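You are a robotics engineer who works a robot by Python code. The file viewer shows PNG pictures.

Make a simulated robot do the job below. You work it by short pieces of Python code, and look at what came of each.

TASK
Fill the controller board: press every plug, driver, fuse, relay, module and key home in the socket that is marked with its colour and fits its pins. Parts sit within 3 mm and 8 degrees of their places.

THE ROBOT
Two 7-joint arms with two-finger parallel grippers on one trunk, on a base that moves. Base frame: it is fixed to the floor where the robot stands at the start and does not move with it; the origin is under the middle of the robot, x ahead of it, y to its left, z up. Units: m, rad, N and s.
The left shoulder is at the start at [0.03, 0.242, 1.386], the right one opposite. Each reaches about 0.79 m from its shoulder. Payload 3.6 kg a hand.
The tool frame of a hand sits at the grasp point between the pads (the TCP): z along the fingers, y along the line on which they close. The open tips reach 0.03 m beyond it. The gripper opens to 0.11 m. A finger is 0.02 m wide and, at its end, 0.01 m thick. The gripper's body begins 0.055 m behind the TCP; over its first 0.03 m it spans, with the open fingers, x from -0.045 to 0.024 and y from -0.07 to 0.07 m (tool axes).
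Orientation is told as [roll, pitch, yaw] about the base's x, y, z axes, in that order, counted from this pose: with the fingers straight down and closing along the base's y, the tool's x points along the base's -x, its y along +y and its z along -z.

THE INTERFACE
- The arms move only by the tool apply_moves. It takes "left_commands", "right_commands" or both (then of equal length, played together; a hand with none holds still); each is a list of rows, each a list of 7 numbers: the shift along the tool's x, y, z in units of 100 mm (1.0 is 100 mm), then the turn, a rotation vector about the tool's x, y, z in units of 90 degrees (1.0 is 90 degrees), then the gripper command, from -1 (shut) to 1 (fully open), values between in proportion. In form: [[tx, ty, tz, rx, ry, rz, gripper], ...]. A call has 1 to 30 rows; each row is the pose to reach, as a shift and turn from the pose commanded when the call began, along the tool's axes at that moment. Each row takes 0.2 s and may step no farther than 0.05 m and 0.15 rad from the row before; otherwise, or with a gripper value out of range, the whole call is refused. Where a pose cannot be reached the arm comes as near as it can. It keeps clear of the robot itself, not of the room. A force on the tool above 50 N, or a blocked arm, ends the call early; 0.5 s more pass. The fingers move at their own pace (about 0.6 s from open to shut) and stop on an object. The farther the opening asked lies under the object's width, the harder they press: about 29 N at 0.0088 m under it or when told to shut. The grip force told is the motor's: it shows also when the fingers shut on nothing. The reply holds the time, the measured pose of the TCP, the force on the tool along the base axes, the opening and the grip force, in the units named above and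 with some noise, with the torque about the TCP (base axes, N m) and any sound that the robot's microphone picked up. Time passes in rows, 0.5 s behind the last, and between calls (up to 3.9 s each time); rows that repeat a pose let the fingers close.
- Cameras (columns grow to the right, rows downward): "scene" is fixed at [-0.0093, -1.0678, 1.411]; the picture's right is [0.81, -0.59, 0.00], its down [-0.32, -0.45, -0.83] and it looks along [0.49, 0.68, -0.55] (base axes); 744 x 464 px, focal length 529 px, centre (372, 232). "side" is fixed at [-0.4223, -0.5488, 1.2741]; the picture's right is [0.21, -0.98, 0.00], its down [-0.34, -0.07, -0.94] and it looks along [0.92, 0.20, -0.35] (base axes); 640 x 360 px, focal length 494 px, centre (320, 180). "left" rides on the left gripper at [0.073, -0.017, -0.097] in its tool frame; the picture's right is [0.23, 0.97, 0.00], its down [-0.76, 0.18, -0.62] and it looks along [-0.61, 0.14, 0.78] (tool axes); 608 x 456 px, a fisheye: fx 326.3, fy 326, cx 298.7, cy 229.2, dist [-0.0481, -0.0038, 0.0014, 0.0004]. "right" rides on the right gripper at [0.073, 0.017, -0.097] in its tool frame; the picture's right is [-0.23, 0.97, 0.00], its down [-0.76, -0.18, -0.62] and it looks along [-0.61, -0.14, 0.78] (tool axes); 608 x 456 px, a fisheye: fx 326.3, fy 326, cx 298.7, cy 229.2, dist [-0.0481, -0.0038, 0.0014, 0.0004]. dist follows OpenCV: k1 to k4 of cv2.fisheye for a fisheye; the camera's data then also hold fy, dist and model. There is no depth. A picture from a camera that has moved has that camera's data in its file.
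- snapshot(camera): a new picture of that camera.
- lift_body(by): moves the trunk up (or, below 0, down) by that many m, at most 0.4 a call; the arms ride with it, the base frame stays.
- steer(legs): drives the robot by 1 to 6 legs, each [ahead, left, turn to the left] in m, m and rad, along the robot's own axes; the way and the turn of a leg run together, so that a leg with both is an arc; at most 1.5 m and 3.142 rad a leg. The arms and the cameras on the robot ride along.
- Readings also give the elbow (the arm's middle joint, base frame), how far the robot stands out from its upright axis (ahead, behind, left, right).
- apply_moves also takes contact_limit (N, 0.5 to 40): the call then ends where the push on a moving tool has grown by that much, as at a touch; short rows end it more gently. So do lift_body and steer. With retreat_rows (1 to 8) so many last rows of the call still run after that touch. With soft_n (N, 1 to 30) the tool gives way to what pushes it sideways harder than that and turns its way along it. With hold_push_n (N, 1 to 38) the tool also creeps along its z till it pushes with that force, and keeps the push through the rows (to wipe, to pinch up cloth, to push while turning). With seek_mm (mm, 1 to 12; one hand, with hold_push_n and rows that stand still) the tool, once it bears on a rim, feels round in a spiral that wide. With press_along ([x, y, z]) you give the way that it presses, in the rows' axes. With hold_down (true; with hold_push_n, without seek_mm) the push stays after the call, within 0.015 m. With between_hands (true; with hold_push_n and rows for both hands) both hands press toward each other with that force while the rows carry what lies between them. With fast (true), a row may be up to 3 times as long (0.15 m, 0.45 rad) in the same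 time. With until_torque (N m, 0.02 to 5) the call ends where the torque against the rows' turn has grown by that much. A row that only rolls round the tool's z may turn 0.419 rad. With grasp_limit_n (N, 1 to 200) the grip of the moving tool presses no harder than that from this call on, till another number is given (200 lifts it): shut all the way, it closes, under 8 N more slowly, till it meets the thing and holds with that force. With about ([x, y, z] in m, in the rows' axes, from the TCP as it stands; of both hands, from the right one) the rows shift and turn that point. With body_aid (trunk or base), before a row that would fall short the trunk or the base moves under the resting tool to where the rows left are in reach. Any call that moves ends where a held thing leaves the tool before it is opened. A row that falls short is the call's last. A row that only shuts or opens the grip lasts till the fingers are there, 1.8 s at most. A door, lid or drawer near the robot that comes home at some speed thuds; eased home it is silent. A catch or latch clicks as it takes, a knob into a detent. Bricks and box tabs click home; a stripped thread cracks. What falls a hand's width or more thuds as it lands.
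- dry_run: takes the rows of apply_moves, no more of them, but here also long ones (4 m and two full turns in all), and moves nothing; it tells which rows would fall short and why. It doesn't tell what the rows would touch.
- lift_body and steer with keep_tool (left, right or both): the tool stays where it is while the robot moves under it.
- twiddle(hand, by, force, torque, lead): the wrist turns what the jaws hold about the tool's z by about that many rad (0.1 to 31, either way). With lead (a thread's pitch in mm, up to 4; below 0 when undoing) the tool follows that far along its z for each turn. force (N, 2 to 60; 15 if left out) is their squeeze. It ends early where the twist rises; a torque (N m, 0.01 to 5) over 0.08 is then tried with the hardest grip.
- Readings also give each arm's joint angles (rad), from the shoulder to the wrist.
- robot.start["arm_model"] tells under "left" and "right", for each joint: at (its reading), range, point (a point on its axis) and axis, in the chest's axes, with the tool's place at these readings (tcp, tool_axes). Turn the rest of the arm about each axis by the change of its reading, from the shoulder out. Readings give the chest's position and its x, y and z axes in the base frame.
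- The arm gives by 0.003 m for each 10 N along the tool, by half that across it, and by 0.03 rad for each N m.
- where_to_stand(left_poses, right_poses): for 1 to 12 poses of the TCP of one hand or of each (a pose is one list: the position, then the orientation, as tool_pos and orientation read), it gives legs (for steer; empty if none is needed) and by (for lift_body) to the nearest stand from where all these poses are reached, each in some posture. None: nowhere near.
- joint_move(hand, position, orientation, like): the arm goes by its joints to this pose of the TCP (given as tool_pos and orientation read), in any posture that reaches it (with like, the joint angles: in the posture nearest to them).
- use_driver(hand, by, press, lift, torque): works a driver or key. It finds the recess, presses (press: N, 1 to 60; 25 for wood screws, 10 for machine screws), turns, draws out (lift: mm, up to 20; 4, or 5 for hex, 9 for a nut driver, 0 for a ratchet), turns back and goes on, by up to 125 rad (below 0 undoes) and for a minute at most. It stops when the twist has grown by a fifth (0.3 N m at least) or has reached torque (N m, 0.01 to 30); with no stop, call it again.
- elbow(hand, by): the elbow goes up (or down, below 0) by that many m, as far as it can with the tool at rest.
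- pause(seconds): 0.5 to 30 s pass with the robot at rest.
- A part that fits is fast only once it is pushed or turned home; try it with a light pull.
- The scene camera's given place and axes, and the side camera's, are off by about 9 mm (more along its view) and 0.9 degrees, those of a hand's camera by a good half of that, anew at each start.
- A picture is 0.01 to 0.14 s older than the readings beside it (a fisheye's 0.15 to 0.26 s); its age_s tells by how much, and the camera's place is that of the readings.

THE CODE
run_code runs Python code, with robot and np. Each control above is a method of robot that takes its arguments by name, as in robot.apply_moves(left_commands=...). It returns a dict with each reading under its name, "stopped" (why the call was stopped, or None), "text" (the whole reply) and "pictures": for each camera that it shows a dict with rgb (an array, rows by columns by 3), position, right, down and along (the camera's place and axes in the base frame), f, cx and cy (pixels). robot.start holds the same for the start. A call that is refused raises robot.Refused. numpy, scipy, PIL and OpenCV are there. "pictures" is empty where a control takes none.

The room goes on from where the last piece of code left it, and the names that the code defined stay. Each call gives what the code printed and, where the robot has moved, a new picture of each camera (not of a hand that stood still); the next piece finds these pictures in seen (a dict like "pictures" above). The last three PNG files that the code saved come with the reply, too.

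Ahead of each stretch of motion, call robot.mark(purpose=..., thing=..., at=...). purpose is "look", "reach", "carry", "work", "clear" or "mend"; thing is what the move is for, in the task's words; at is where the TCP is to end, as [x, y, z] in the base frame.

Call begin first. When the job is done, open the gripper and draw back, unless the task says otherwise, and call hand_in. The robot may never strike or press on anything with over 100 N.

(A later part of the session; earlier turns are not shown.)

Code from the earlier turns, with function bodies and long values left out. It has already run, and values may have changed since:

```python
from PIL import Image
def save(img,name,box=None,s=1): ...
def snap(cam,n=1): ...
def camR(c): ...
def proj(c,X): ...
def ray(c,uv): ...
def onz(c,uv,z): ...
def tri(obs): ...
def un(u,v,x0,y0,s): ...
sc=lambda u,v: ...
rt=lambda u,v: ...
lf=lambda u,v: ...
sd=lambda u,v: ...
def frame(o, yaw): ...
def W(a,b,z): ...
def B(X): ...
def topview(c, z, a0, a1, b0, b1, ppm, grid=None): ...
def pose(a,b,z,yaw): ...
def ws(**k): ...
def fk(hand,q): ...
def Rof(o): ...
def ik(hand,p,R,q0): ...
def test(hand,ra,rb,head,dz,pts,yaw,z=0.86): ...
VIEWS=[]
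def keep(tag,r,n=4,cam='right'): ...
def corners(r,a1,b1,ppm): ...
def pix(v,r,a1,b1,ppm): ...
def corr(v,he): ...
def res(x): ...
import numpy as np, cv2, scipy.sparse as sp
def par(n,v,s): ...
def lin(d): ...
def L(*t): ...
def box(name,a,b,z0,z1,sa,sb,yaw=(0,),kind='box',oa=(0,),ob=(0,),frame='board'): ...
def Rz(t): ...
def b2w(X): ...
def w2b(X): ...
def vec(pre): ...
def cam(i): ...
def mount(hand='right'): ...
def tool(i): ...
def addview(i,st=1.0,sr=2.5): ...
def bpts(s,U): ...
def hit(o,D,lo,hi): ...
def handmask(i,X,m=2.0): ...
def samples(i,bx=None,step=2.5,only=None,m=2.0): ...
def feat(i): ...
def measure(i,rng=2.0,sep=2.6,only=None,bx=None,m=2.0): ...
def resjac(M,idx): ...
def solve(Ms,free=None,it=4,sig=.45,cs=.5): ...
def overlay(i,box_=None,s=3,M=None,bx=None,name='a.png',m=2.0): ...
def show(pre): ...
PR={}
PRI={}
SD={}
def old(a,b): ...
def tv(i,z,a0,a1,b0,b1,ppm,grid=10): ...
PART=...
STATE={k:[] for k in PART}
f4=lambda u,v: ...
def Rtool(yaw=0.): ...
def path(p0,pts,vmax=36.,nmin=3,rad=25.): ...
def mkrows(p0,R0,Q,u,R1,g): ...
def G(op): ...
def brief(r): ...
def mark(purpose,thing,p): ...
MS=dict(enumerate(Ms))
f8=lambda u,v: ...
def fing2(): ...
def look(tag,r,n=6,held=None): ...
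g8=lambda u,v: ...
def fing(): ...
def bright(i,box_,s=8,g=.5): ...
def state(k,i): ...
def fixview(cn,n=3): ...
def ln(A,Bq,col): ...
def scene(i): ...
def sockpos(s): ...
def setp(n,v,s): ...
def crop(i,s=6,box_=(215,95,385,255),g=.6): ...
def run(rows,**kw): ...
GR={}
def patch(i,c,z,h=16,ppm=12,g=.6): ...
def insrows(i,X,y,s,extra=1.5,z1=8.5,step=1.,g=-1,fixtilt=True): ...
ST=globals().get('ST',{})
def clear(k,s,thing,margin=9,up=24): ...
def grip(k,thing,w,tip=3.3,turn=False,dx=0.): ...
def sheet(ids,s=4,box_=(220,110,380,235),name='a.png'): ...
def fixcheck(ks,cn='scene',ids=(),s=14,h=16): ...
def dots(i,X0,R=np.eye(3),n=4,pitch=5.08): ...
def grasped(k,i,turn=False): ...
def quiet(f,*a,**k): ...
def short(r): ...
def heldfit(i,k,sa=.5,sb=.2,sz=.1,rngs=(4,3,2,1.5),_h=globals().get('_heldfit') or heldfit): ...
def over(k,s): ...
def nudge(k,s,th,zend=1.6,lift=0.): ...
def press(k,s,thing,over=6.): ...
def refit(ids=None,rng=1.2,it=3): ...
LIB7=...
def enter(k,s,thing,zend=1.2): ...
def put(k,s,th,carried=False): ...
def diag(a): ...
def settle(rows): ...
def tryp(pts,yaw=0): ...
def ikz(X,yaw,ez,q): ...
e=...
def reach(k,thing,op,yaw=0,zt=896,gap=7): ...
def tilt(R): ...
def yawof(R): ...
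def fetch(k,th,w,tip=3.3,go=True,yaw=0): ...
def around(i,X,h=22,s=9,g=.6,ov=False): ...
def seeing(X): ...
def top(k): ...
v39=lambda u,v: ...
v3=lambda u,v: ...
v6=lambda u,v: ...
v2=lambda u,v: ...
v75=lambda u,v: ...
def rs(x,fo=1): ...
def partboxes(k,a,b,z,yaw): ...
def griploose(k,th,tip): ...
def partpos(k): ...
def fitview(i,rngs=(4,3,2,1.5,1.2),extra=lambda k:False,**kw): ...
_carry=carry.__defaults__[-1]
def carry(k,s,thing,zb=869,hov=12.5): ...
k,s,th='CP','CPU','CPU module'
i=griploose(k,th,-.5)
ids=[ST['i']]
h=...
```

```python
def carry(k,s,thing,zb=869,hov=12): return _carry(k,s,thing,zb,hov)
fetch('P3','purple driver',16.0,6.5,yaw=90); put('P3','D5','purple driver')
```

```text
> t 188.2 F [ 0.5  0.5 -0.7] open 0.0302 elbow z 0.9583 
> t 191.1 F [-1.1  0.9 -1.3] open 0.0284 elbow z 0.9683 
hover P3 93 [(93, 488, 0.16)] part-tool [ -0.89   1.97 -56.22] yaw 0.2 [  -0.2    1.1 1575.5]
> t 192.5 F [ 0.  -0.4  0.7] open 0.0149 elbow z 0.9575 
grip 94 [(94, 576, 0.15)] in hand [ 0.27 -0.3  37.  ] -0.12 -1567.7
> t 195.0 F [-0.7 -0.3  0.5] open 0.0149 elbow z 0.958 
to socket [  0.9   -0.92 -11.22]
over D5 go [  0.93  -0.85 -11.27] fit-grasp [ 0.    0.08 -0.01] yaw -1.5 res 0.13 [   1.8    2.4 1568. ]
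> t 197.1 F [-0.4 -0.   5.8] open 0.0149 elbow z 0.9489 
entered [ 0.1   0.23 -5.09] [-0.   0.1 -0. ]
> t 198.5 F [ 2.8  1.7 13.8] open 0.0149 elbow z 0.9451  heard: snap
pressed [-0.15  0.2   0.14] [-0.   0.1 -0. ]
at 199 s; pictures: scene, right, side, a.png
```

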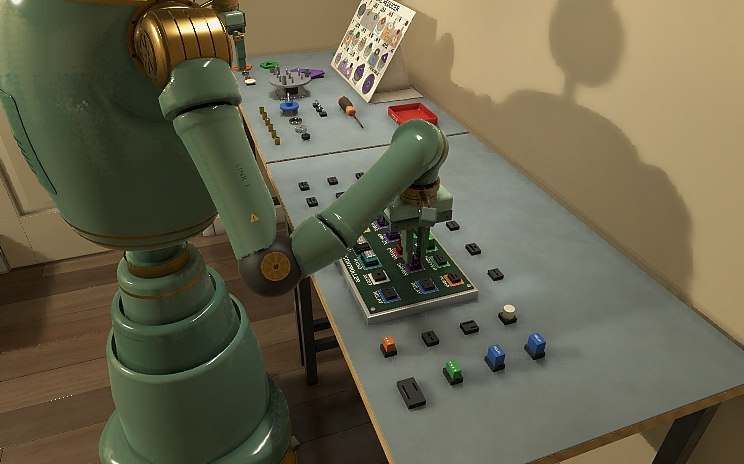

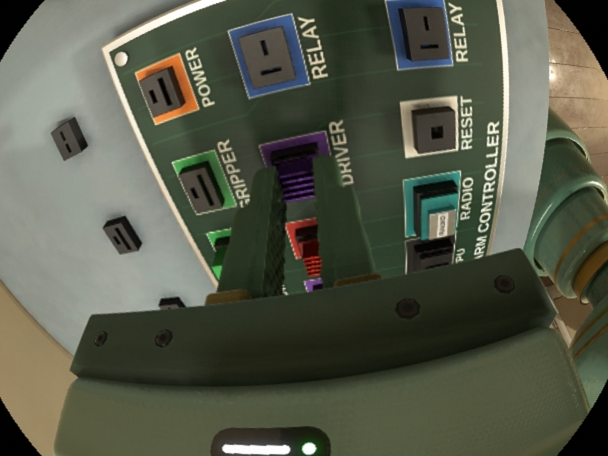

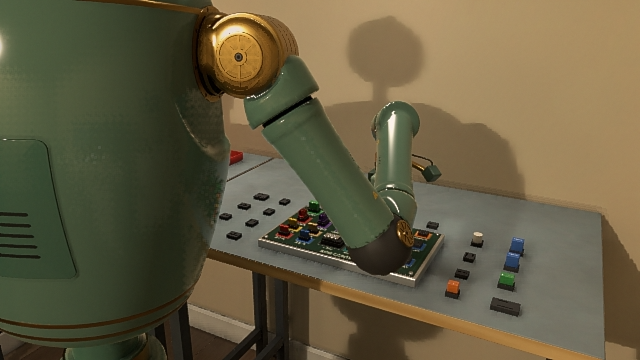

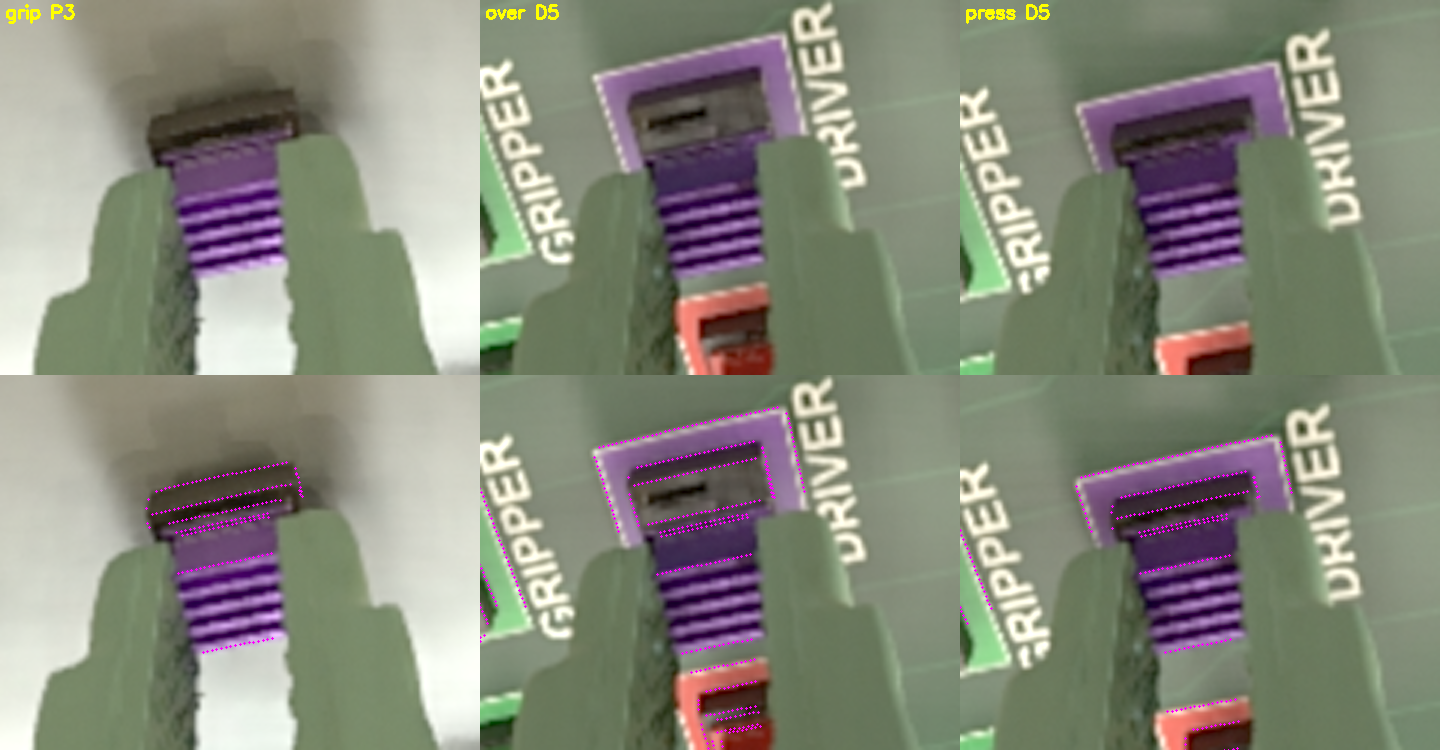

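```python
fetch('G5','green plug',PR['p4_pa'],3.8,yaw=90); put('G5','GRIPPER','green plug')
```

```text
> t 200.4 F [-0.2 -0.4  0.3] open 0.0241 elbow z 0.9653 
> t 203.0 F [-0.1 -0.4 -0.2] open 0.0241 elbow z 0.9708 
hover G5 99 [(99, 432, 0.15)] part-tool [  0.01   1.   -56.68] yaw 4.0 [   0.1    1.1 1569.7]
> t 204.6 F [2.  0.4 0.1] open 0.0121 elbow z 0.9528 
grip 100 [(100, 424, 0.14)] in hand [ 0.81 -0.3  32.81] -0.79 -1576.8
> t 207.7 F [-0.1  0.5  0.5] open 0.0121 elbow z 0.9539 
to socket [ -0.6   -0.08 -11.38]
over GRIPPER go [ -0.49  -0.06 -11.38] fit-grasp [0.12 0.04 0.  ] yaw 16.1 res 0.14 [   3.1    0.5 1576.8]
> t 209.6 F [3.7 1.2 6.8] open 0.0121 elbow z 0.9497 
entered [-0.43  0.71 -5.66] [-0.12  0.16 -0.  ]
> t 210.9 F [ 0.8 -0.9 11.2] open 0.0121 elbow z 0.9481  heard: snap
pressed [-0.52  0.41  0.15] [-0.08  0.22  0.  ]
at 211 s; pictures: scene, right, side, a.png
```

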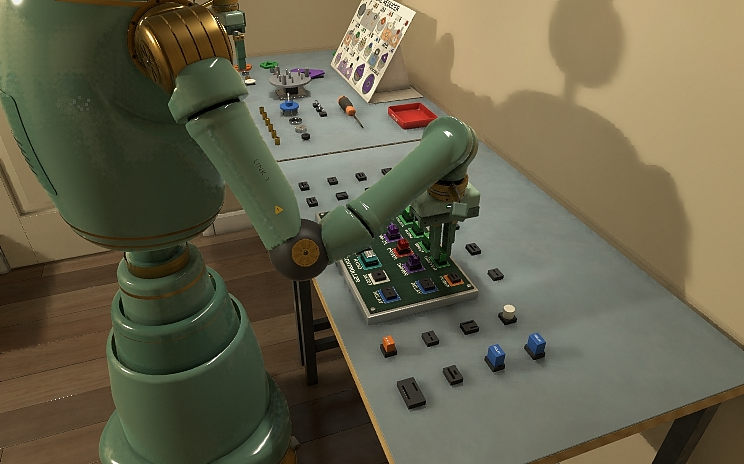

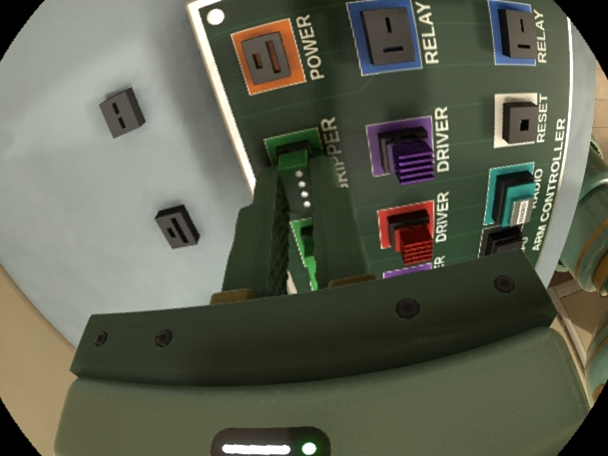

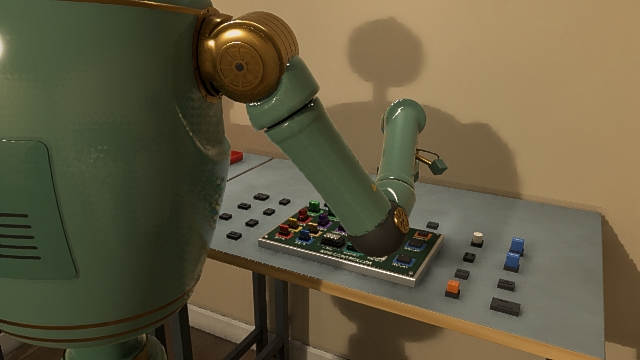

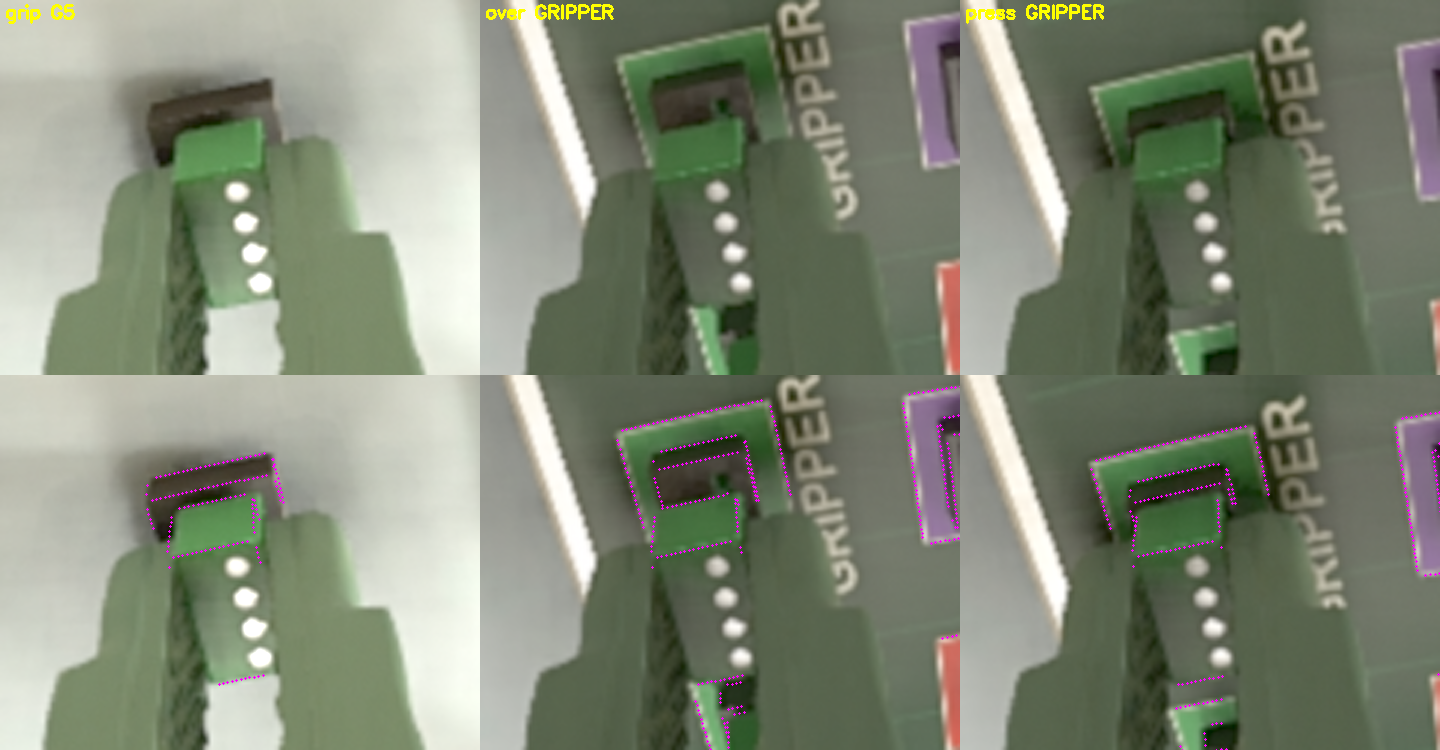

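```python
exec(LIB7.replace('h>5.3','h>5.8').replace('[.15,.15]',"[-.45 if PART[k][0]=='p3' else .05,.05]"))
setp('p3_pa',PR['p4_pa'],.1); setp('p3_ph',PR['p4_ph'],.1); setp('p3_ha',PR['p4_ha'],.1)
fetch('OR','orange plug',PR['p4_pa'],3.8,yaw=90); put('OR','POWER','orange plug')
```

```text
> t 212.8 F [-0.7  0.6 -0.6] open 0.0208 elbow z 0.9695 
> t 215.5 F [0.7 0.1 0.5] open 0.0249 elbow z 0.9589 
hover OR 105 [(105, 424, 0.1)] part-tool [  0.28   3.12 -54.59] yaw 35.3 [   3.3    0.2 1569.2]
> t 217.1 F [-1.7  0.4  0.6] open 0.0117 elbow z 0.9453 
grip 106 [(106, 425, 0.1)] in hand [-0.39 -0.3  33.06] 0.97 -1570.2
> t 219.8 F [-0.   0.8 -0.5] open 0.0117 elbow z 0.9626 
to socket [  0.08  -1.58 -11.69]
over POWER go [  0.07  -1.52 -11.77] fit-grasp [ 0.   -0.81 -0.02] yaw 9.7 res 0.18 [  -1.1   -4.6 1567.9]
Traceback (most recent call last):
  File "code59", line 4, in <module>
    fetch('OR','orange plug',PR['p4_pa'],3.8,yaw=90); put('OR','POWER','orange plug')
                                                      ~~~^^^^^^^^^^^^^^^^^^^^^^^^^^^^
RuntimeError: look first
at 220 s; pictures: scene, right, side, a.png
```

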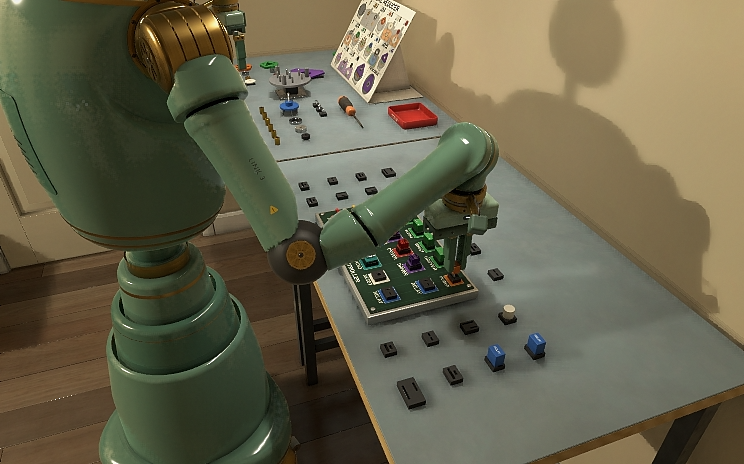

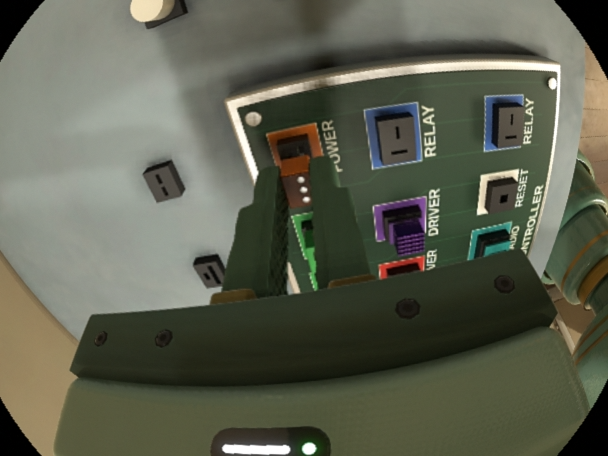

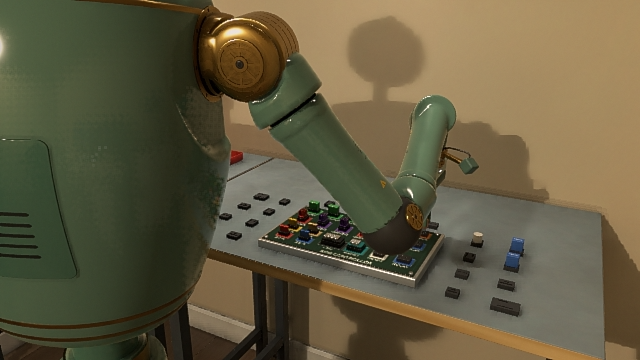

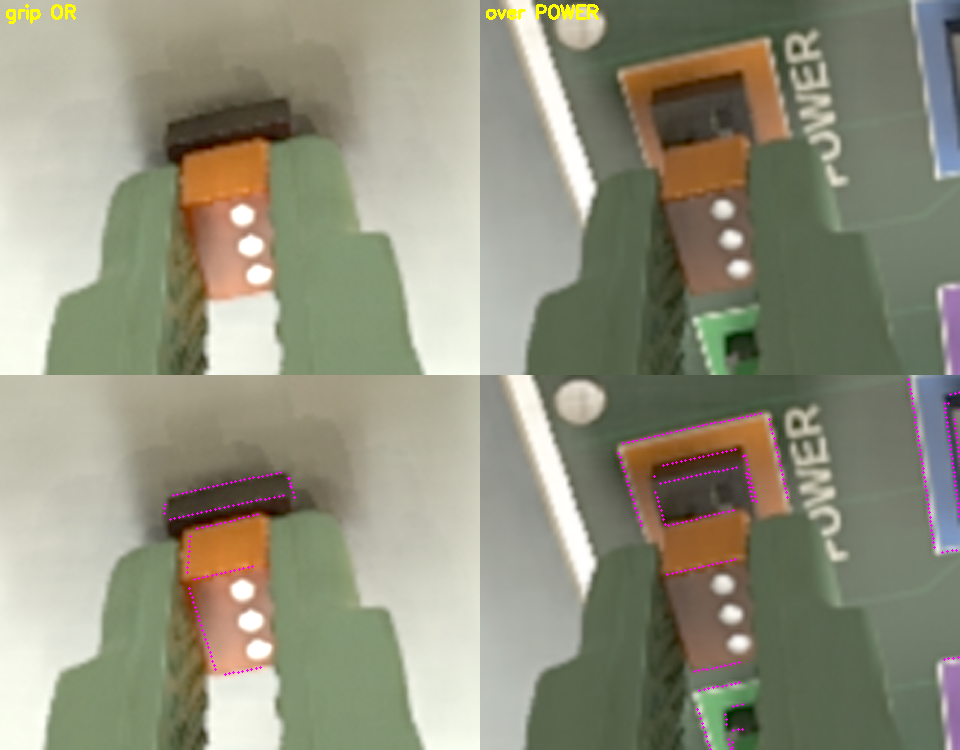

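```python
k,s,th='OR','POWER','orange plug'; ig,io=GR[k]['i'],ST['i']
Image.fromarray(np.hstack([bright(j,(265,135,330,220),12) for j in(ig,io)])).save('a.png')
pm,Rm=mount(); ct=dict(VIEWS[ig]); ct['position']=pm; ct['right'],ct['down'],ct['along']=Rm
D={}
for j in(ig,io):
    p,R=tool(j); X0=p+R@GR[k]['off']+[-1.85,-.4*(j==io),PR['p4_ph']]; D[j]=dots(j,X0,n=3); print(j,np.round(D[j],2).tolist())
    X=onz(ct,D[j],GR[k]['off'][2]-PR['p4_ph']); print(np.round(X,2).tolist())
for j in(100,101):
    p,R=tool(j); d=dots(j,p+R@GR['G5']['off']+[-1.85,0,PR['p4_ph']]); print(j,np.round(onz(ct,d,GR['G5']['off'][2]-PR['p4_ph']),2).tolist())
print(GR[k]['off'],GR['G5']['off']); show('p3'); show('OR')
```

```text
106 [[300.22, 181.24], [303.1, 191.5], [305.69, 201.11]]
[[4.69, 1.77, 17.33], [-0.58, 1.82, 17.33], [-5.69, 1.83, 17.33]]
107 [[300.65, 179.17], [303.49, 189.23], [305.94, 199.01]]
[[5.64, 2.18, 17.33], [0.51, 2.24, 17.33], [-4.64, 2.18, 17.33]]
100 [[8.63, 1.97, 17.17], [3.46, 1.96, 17.17], [-1.81, 1.96, 17.17], [-7.07, 1.83, 17.17]]
101 [[8.63, 2.07, 17.17], [3.48, 2.05, 17.17], [-1.74, 2.04, 17.17], [-6.98, 1.94, 17.17]]
[-0.27623389 -0.3        33.01568305] [ 0.9075457  -0.3        32.85685964]
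{'p3_ma': (25.99, 0.04), 'p3_mb': (30.82, 0.05), 'p3_sa': (15.12, 0.06), 'p3_sb': (19.76, 0.07), 'p3_sh': (7.75, 0.05), 'p3_ha': (19.92, 0.07), 'p3_hb': (21.51, 0.08), 'p3_pa': (12.44, 0.05), 'p3_pb': (16.93, 0.06), 'p3_ph': (15.77, 0.06)}
{'OR_ha': (-90.69, 0.22), 'OR_hb': (-228.83, 0.25), 'OR_da': (-0.08, 0.06), 'OR_db': (0.13, 0.05), 'OR_dy': (15.45, 5.11)}
at 220 s; pictures: a.png
```

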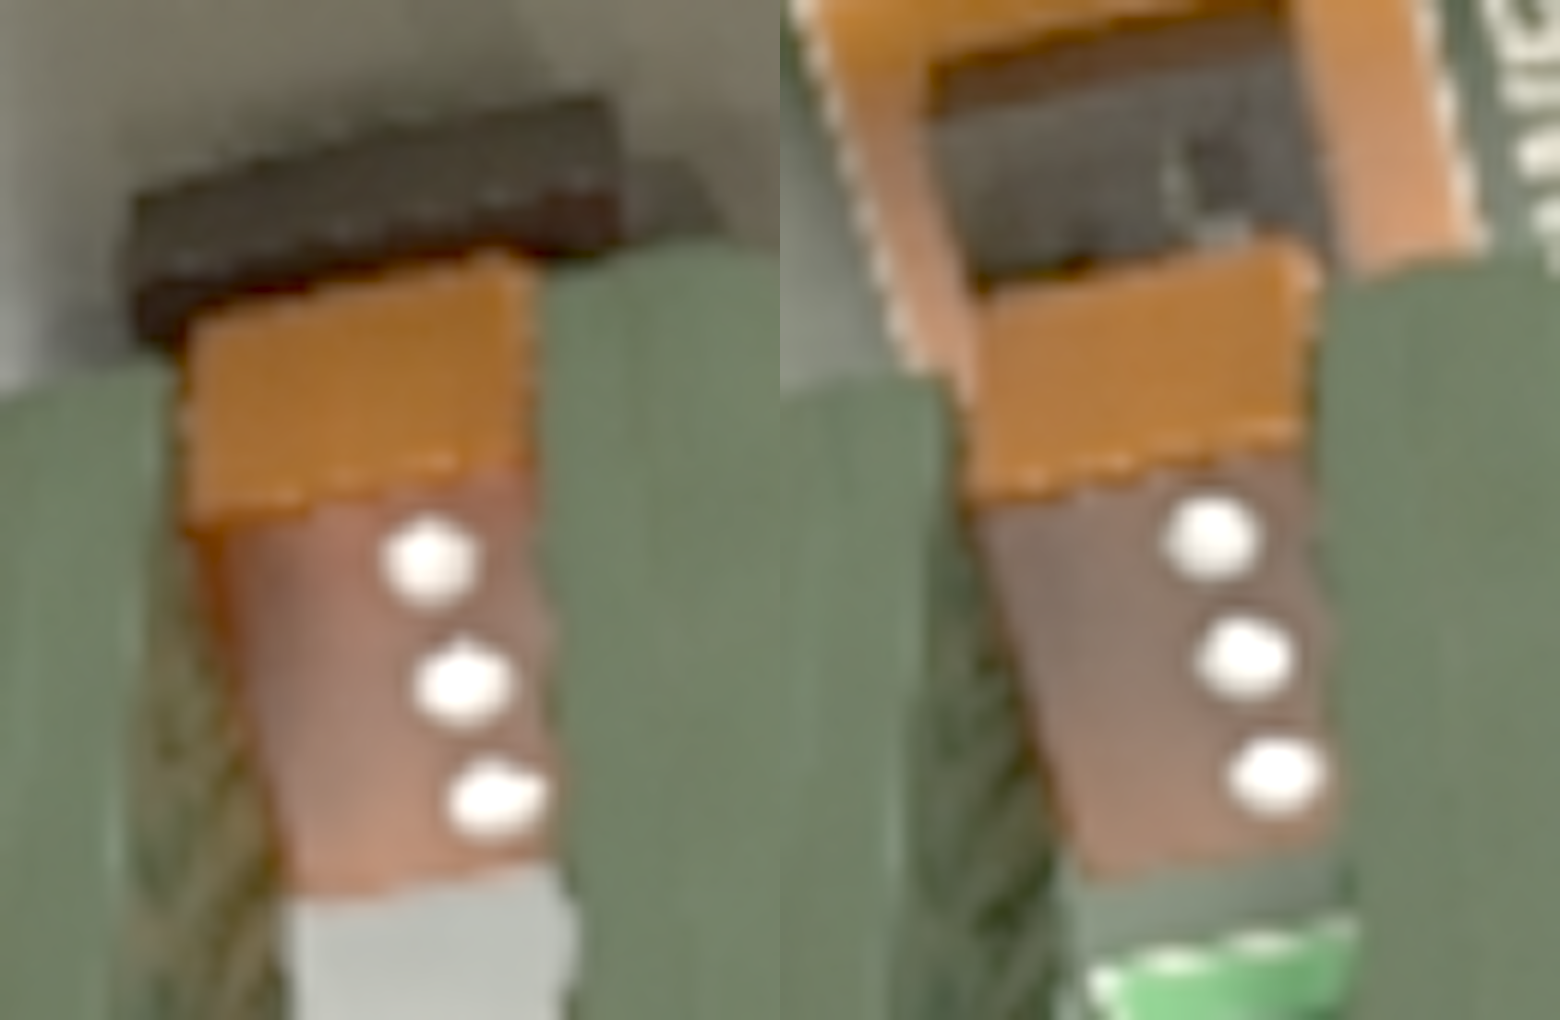

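```python
GR[k]['off'][2]+=1.55
X,y,Xg=heldfit(io,k); ST.update(i=io,X=X,y=y,Xg=Xg); print(np.round(sockpos(s)-Xg,2),VIEWS[io]['note'],y)
assert np.linalg.norm(X-Xg)<.5
h=enter(k,s,th); ids=[ST['i']]
if h<5.8 and np.linalg.norm(ST['X']-ST['Xg'])<.8:
    ok,h=press(k,s,th); MS.pop(ST['i']); ids.append(ST['i'])
    if ok: ST['last']=(k,s,th)
sheet(ids,3)
```

```text
[  0.07  -1.52 -10.22] [ 0.   -0.02  0.  ] 11.09606026006201
> t 221.8 F [ 0.2 -0.2  6. ] open 0.0117 elbow z 0.9583 
entered [-0.55  0.55 -5.27] [ 0.   -0.    0.01]
> t 222.9 F [ 0.5 -0.2 10.4] open 0.0117 elbow z 0.9568  heard: snap
pressed [-0.55  0.41 -0.44] [ 0.   -0.01  0.01]
at 223 s; pictures: scene, right, side, a.png
```

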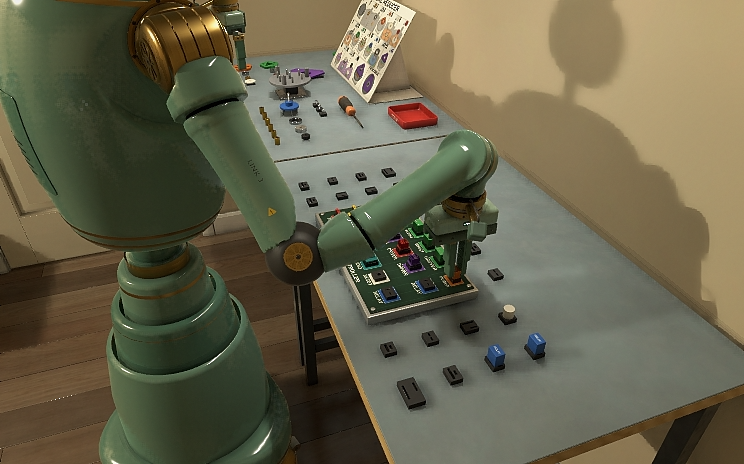

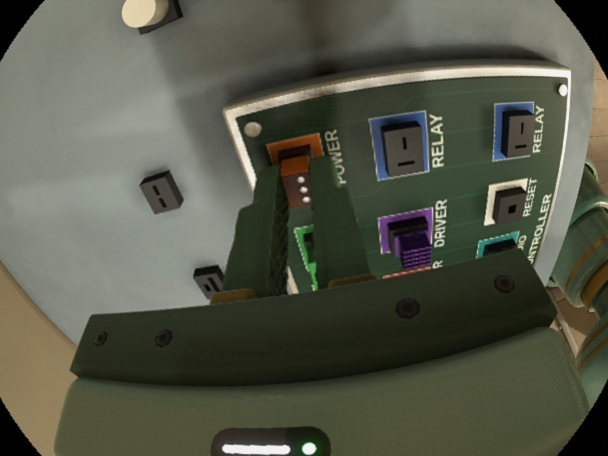

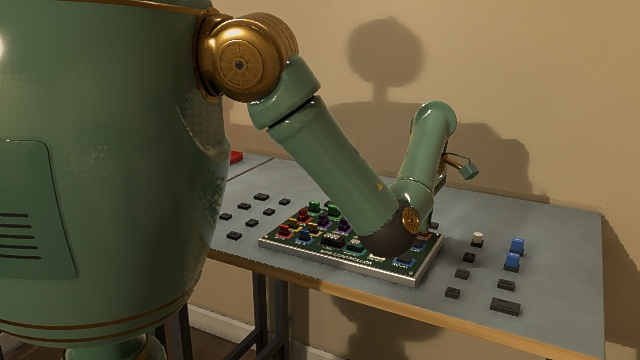

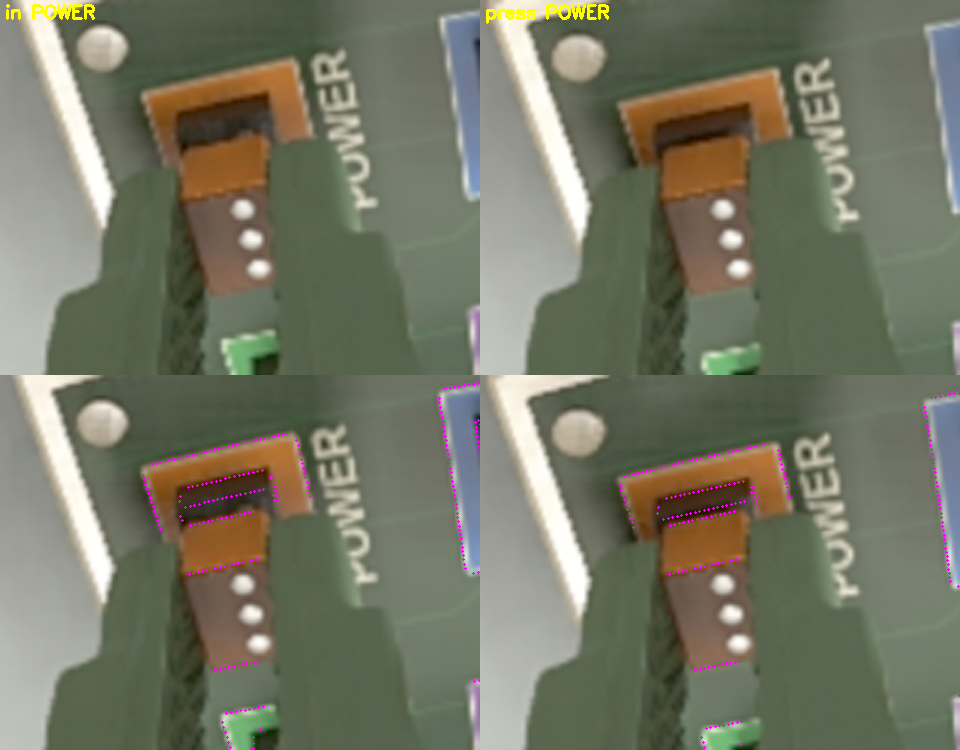

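```python
setp('KEY_dy',0,.5)
fetch('KEY','white reset key',18.2,3.8,yaw=90); show('ke_p'); show('KEY'); put('KEY','RESET','white reset key')
```

```text
> t 224.8 F [-0.2 -0.7 -0.5] open 0.0206 elbow z 0.9724 
> t 226.9 F [ 0.1 -0.5  0.2] open 0.0305 elbow z 0.9869 
hover KEY 111 [(111, 306, 0.14)] part-tool [ -0.05   1.   -57.57] yaw -0.0 [   6.2    0.8 1569.6]
> t 228.6 F [0.7 0.9 0.8] open 0.0166 elbow z 0.9726 
grip 112 [(112, 310, 0.15)] in hand [ 0.38 -0.3  33.08] -0.04 -1570.6
{'ke_pa': (17.81, 0.08), 'ke_pb': (17.84, 0.08), 'ke_ph': (15.96, 0.04)}
{'KEY_ha': (119.51, 0.22), 'KEY_hb': (-229.13, 0.23), 'KEY_da': (-0.11, 0.19), 'KEY_db': (-0.03, 0.12), 'KEY_dy': (-0.0, 0.5)}
> t 231.5 F [ 0.1 -0.2 -0.1] open 0.0166 elbow z 0.9548 
to socket [  1.68   0.2  -13.74]
over RESET go [  1.64  -0.01 -13.76] fit-grasp [-0.03 -0.2  -0.01] yaw 2.1 res 0.12 [   0.6    9.  1572.8]
> t 233.4 F [ 0.8 -1.2  8.4] open 0.0166 elbow z 0.9473 
entered [-0.09 -0.11 -4.23] [-0.19 -0.28 -0.01]
> t 234.6 F [ 1.4 -0.2 17.3] open 0.0166 elbow z 0.9459  heard: snap
pressed [-0.08 -0.13  0.2 ] [-0.25 -0.21 -0.01]
at 235 s; pictures: scene, right, side, a.png
```

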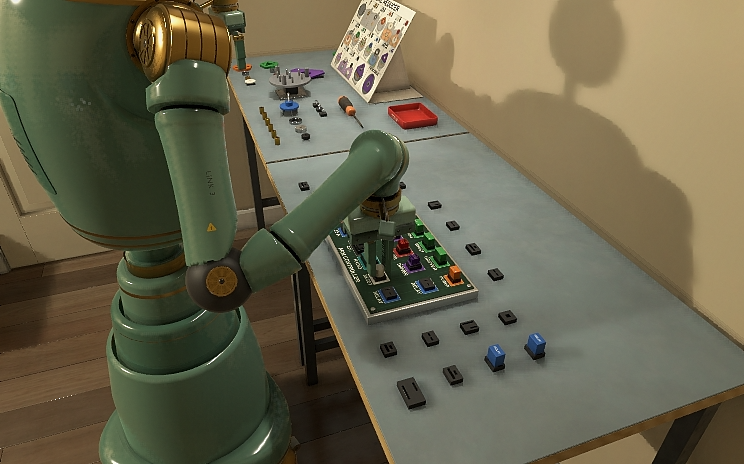

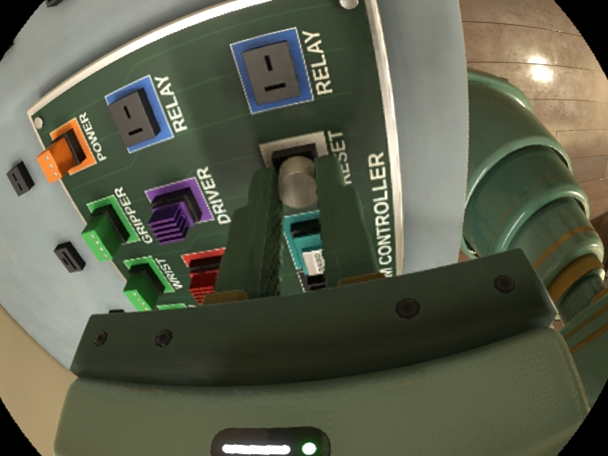

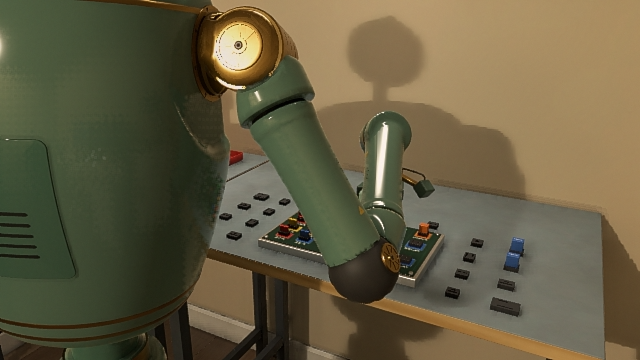

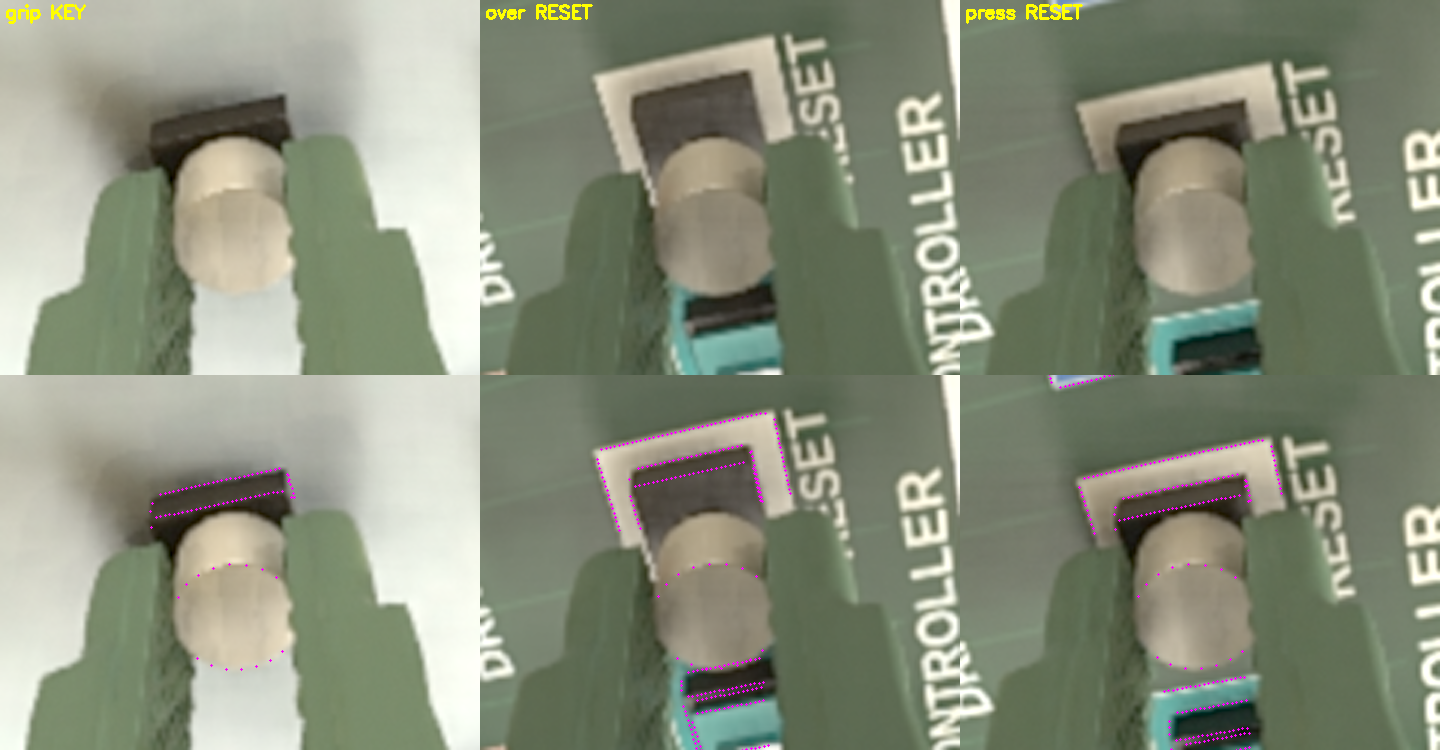

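```python
fetch('RL2','blue relay',PR['re_pa'],5,yaw=90); show('re_'); put('RL2','RELAY1','blue relay')
```

```text
> t 236.6 F [-0.5  0.6 -0.4] open 0.0257 elbow z 0.9621 
> t 239.4 F [ 0.3 -0.4  0.1] open 0.0267 elbow z 1.0125 
hover RL2 117 [(117, 432, 0.14)] part-tool [ -0.88   1.97 -62.17] yaw -2.2 [   5.7   -2.7 1567.1]
> t 241.1 F [ 0.3  1.1 -0.1] open 0.0149 elbow z 1.0052 
grip 118 [(118, 358, 0.15)] in hand [-0.03 -0.3  36.16] 0.45 -1585.6
{'re_ma': (29.42, 0.04), 're_mb': (35.38, 0.05), 're_sa': (18.7, 0.04), 're_sb': (24.72, 0.05), 're_sh': (7.81, 0.04), 're_ha': (19.89, 0.05), 're_hb': (25.93, 0.04), 're_pa': (15.47, 0.03), 're_pb': (21.63, 0.04), 're_ph': (21.64, 0.04)}
> t 244.1 F [-0.   0.4  0.4] open 0.0149 elbow z 0.9565 
to socket [  0.77   0.13 -10.66]
over RELAY1 go [  0.78   0.34 -10.78] fit-grasp [-0.06  0.1   0.01] yaw 4.4 res 0.16 [  -3.8   -0.5 1585.4]
> t 246.1 F [-0.5 -0.3  6.6] open 0.0149 elbow z 0.9504 
entered [-0.37 -0.05 -4.31] [-0.1   0.14  0.01]
> t 247.2 F [-0.  -1.  10.6] open 0.0149 elbow z 0.9477  heard: snap
pressed [-0.33 -0.04 -0.08] [-0.08  0.13  0.01]
at 247 s; pictures: scene, right, side, a.png
```

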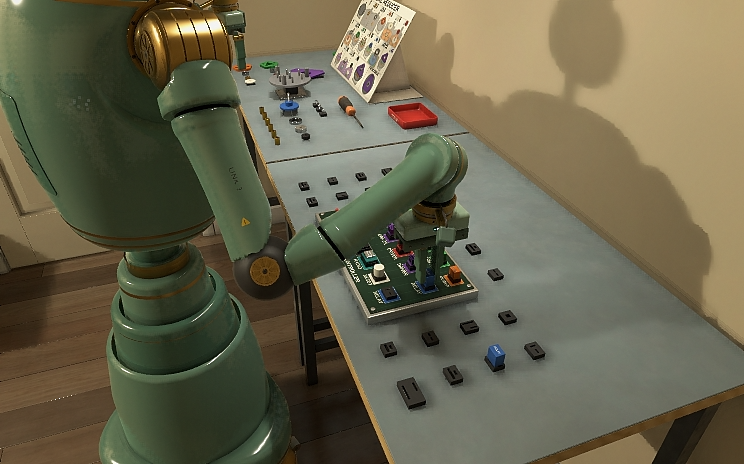

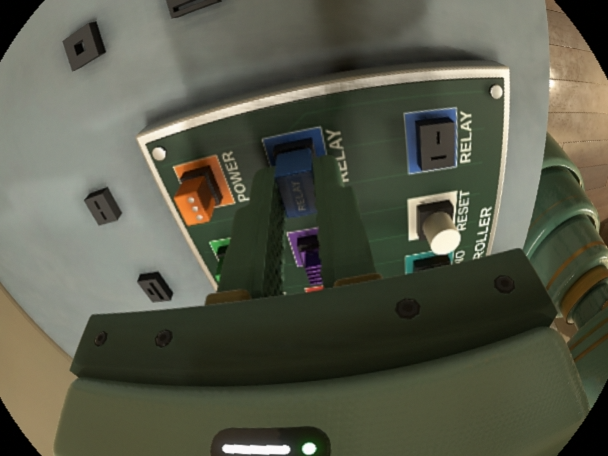

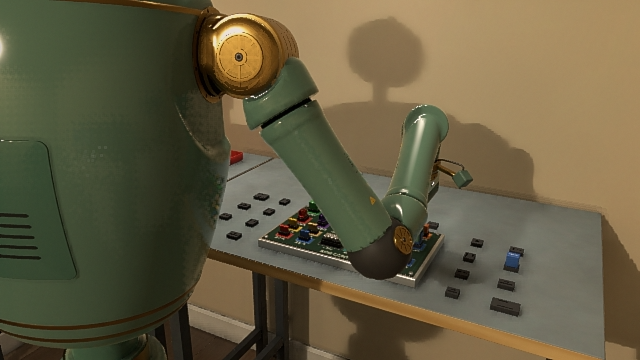

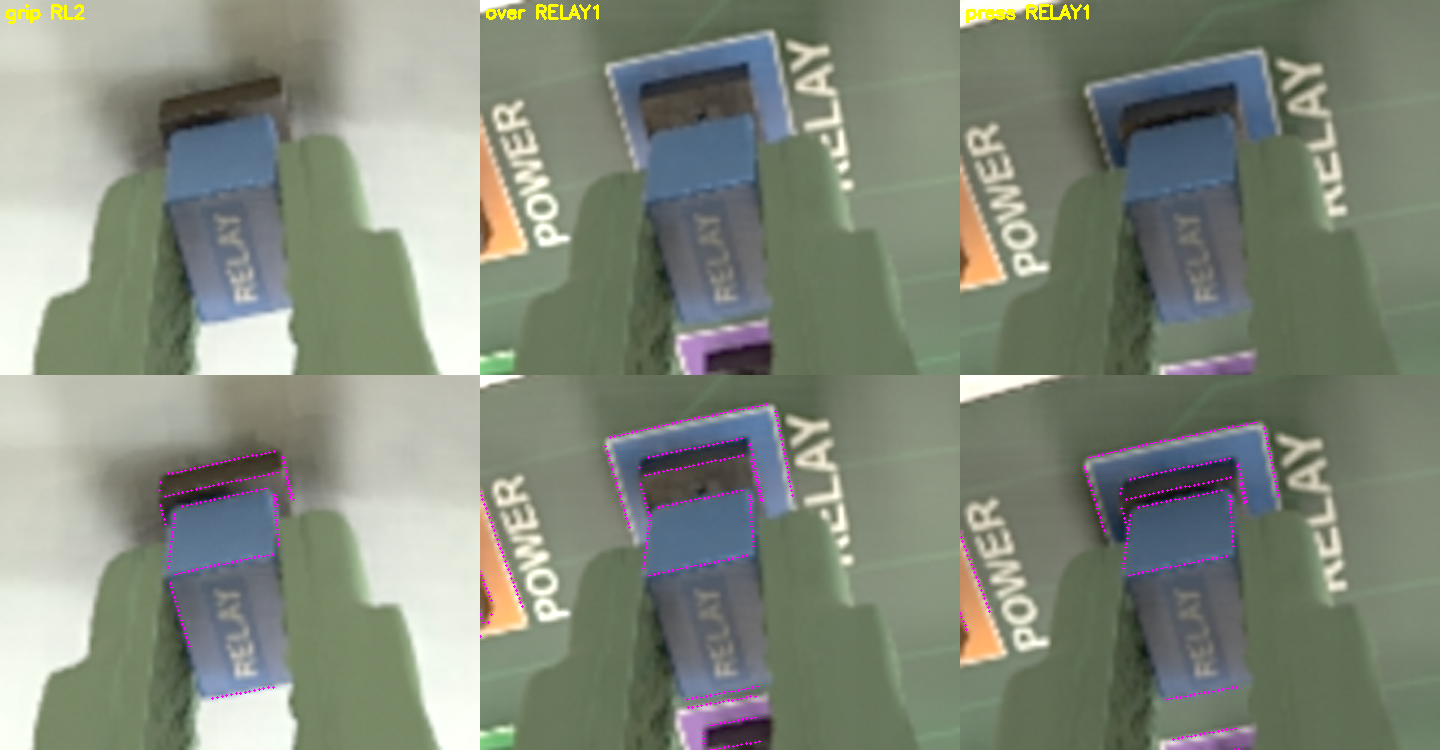

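```python
fetch('RL1','blue relay',PR['re_pa'],5,yaw=90); put('RL1','RELAY2','blue relay')
```

```text
> t 249.0 F [-0.1  0.5 -0.6] open 0.024 elbow z 0.9678 
> t 251.3 F [ 0.4  0.2 -0.4] open 0.0272 elbow z 0.9864 
hover RL1 123 [(123, 393, 0.13)] part-tool [ -0.24   2.09 -61.98] yaw -5.2 [   9.9   -0.9 1573.1]
> t 253.0 F [-0.9 -0.2 -0.2] open 0.0149 elbow z 0.9704 
grip 124 [(124, 360, 0.12)] in hand [ 0.92 -0.3  35.69] -0.19 -1582.7
> t 255.9 F [ 0.2 -0.1  0.2] open 0.0149 elbow z 0.9516 
to socket [ -1.22  -1.4  -10.73]
over RELAY2 go [ -1.31  -1.6  -10.69] fit-grasp [-0.14 -0.14 -0.01] yaw 7.0 res 0.13 [  -1.7   -5.1 1579.4]
> t 257.8 F [0.7 1.9 6.1] open 0.0149 elbow z 0.948 
entered [ 0.05  0.02 -5.4 ] [-0.13 -0.15 -0.01]
> t 259.0 F [ 1.8  0.9 16.2] open 0.0149 elbow z 0.9455  heard: snap
pressed [-0.05 -0.07  0.09] [-0.05 -0.15 -0.01]
at 259 s; pictures: scene, right, side, a.png
```

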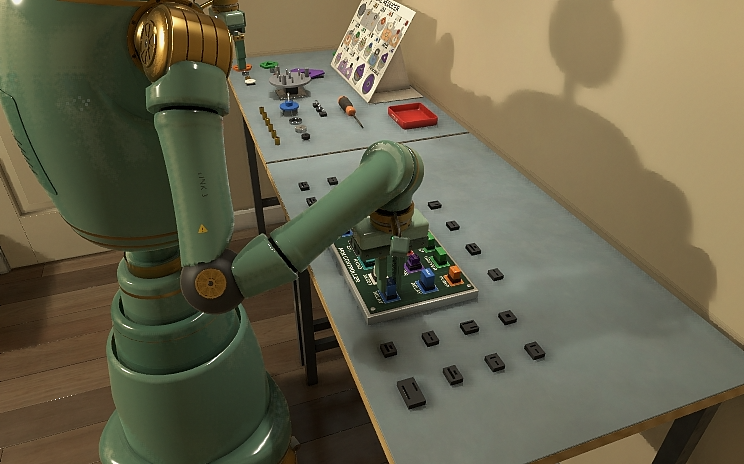

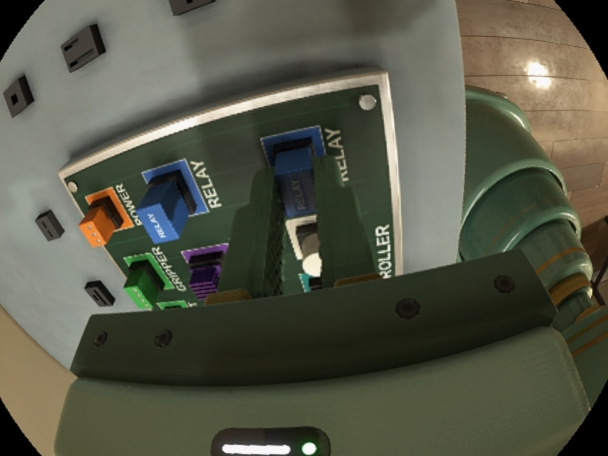

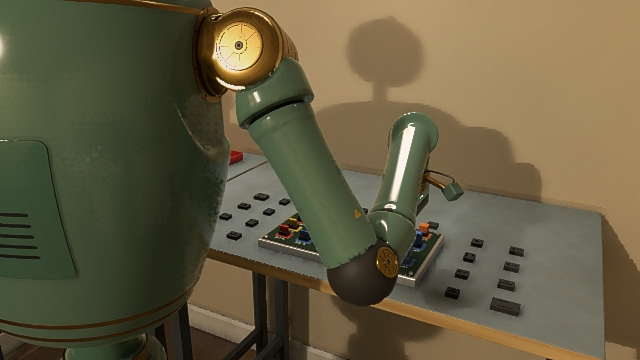

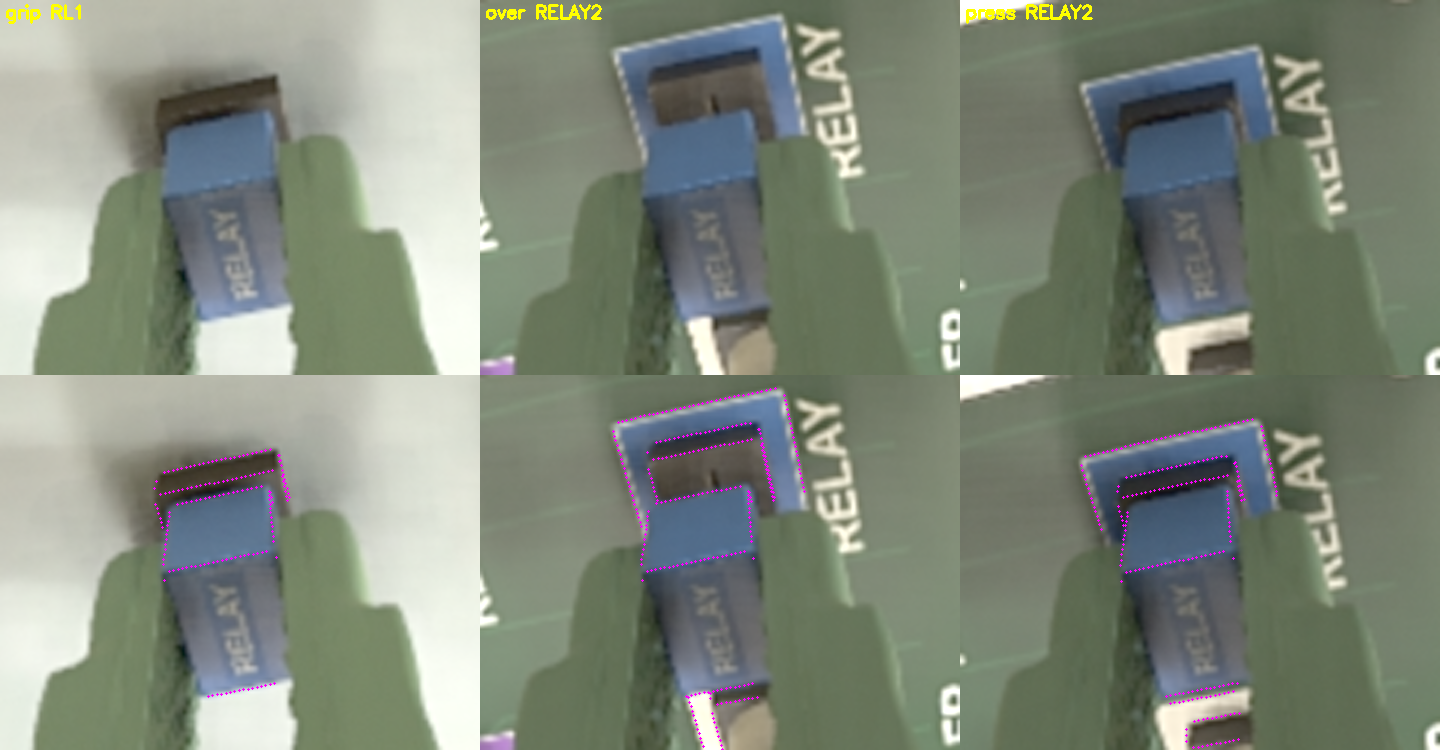

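```python
k,s,th=ST['last']; i=ST['i']; pa,R0=tool(i); pc=ST['cmd']; op=VIEWS[i]['open']*1e3+9; un_=pa-[0,0,.7]
rows=mkrows(pc,R0,[(pc+un_)/2,un_,un_],[0,0,0],R0,[-1,-1,G(op)])
Q,u=path(un_,[pa+[0,0,70],[0,-170,1040]],vmax=34,rad=30)
rows+=mkrows(pc,R0,Q,0*u,R0,np.interp(Q[:,2],[pa[2]+45,pa[2]+130],[G(op),1]))
mark('clear',th,Q[-1]); r=run(settle(rows))
e=ST['Xg']-sockpos(s); setp(k+'_ea',e[0],.3);setp(k+'_eb',e[1],.3);setp(k+'_ez',-.2,.6);setp(k+'_ey',0,10); STATE[k].append((len(VIEWS),s)); ST['last']=None
i=look('end',r); print(fitview(i))
ids=[i]
for cn in('scene','side'):
    q=snap(cn,3); q.update(tag='end',hand=cn); VIEWS.append(q); addview(len(VIEWS)-1,.01,.01); ids.append(len(VIEWS)-1)
for k in PART: 
    for c,sg in zip('abzy',(1.5,1.5,2,50)): PRI[k+'_e'+c]=(0.,sg)
use=[j for j in MS if VIEWS[j]['tag'].startswith('over')]+ids
for _ in range(2):
    Mx=[measure(j,1.5,only=lambda n:n[:2] in('p_','u_')) for j in use]; solve(Mx,free=lambda n:n[-3:] in('_ea','_eb','_ez','_ey'),cs=.4)
for k in PART: print(k,state(k,len(VIEWS)),[round(PR[k+'_e'+c],1) for c in'abz'],'deg',round(np.degrees(PR[k+'_ey']/1e3),1),'sd z',round(float(SD[k+'_ez']),1))
save(VIEWS[ids[1]]['rgb'],'a.png',(305,185,490,335),7); save(VIEWS[ids[2]]['rgb'],'b.png',(250,185,455,295),7); save(VIEWS[i]['rgb'],'c.png',(130,90,480,320),4)
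```

```text
Traceback (most recent call last):
  File "code65", line 6, in <module>
    mark('clear',th,Q[-1]); r=run(settle(rows))
                              ~~~^^^^^^^^^^^^^^
RuntimeError: right hand would fall short: row 8, 9, 10, 11, 12, 13, 14, 15 (row 8: joint 5, 6 at its end (1 is at the shoulder); short by 0.029 m and 0.0 rad; another posture of the arm reaches the last pose; with body_aid the robot looks for a place from which the rows are in reach)
at 259 s; pictures: scene, side
```

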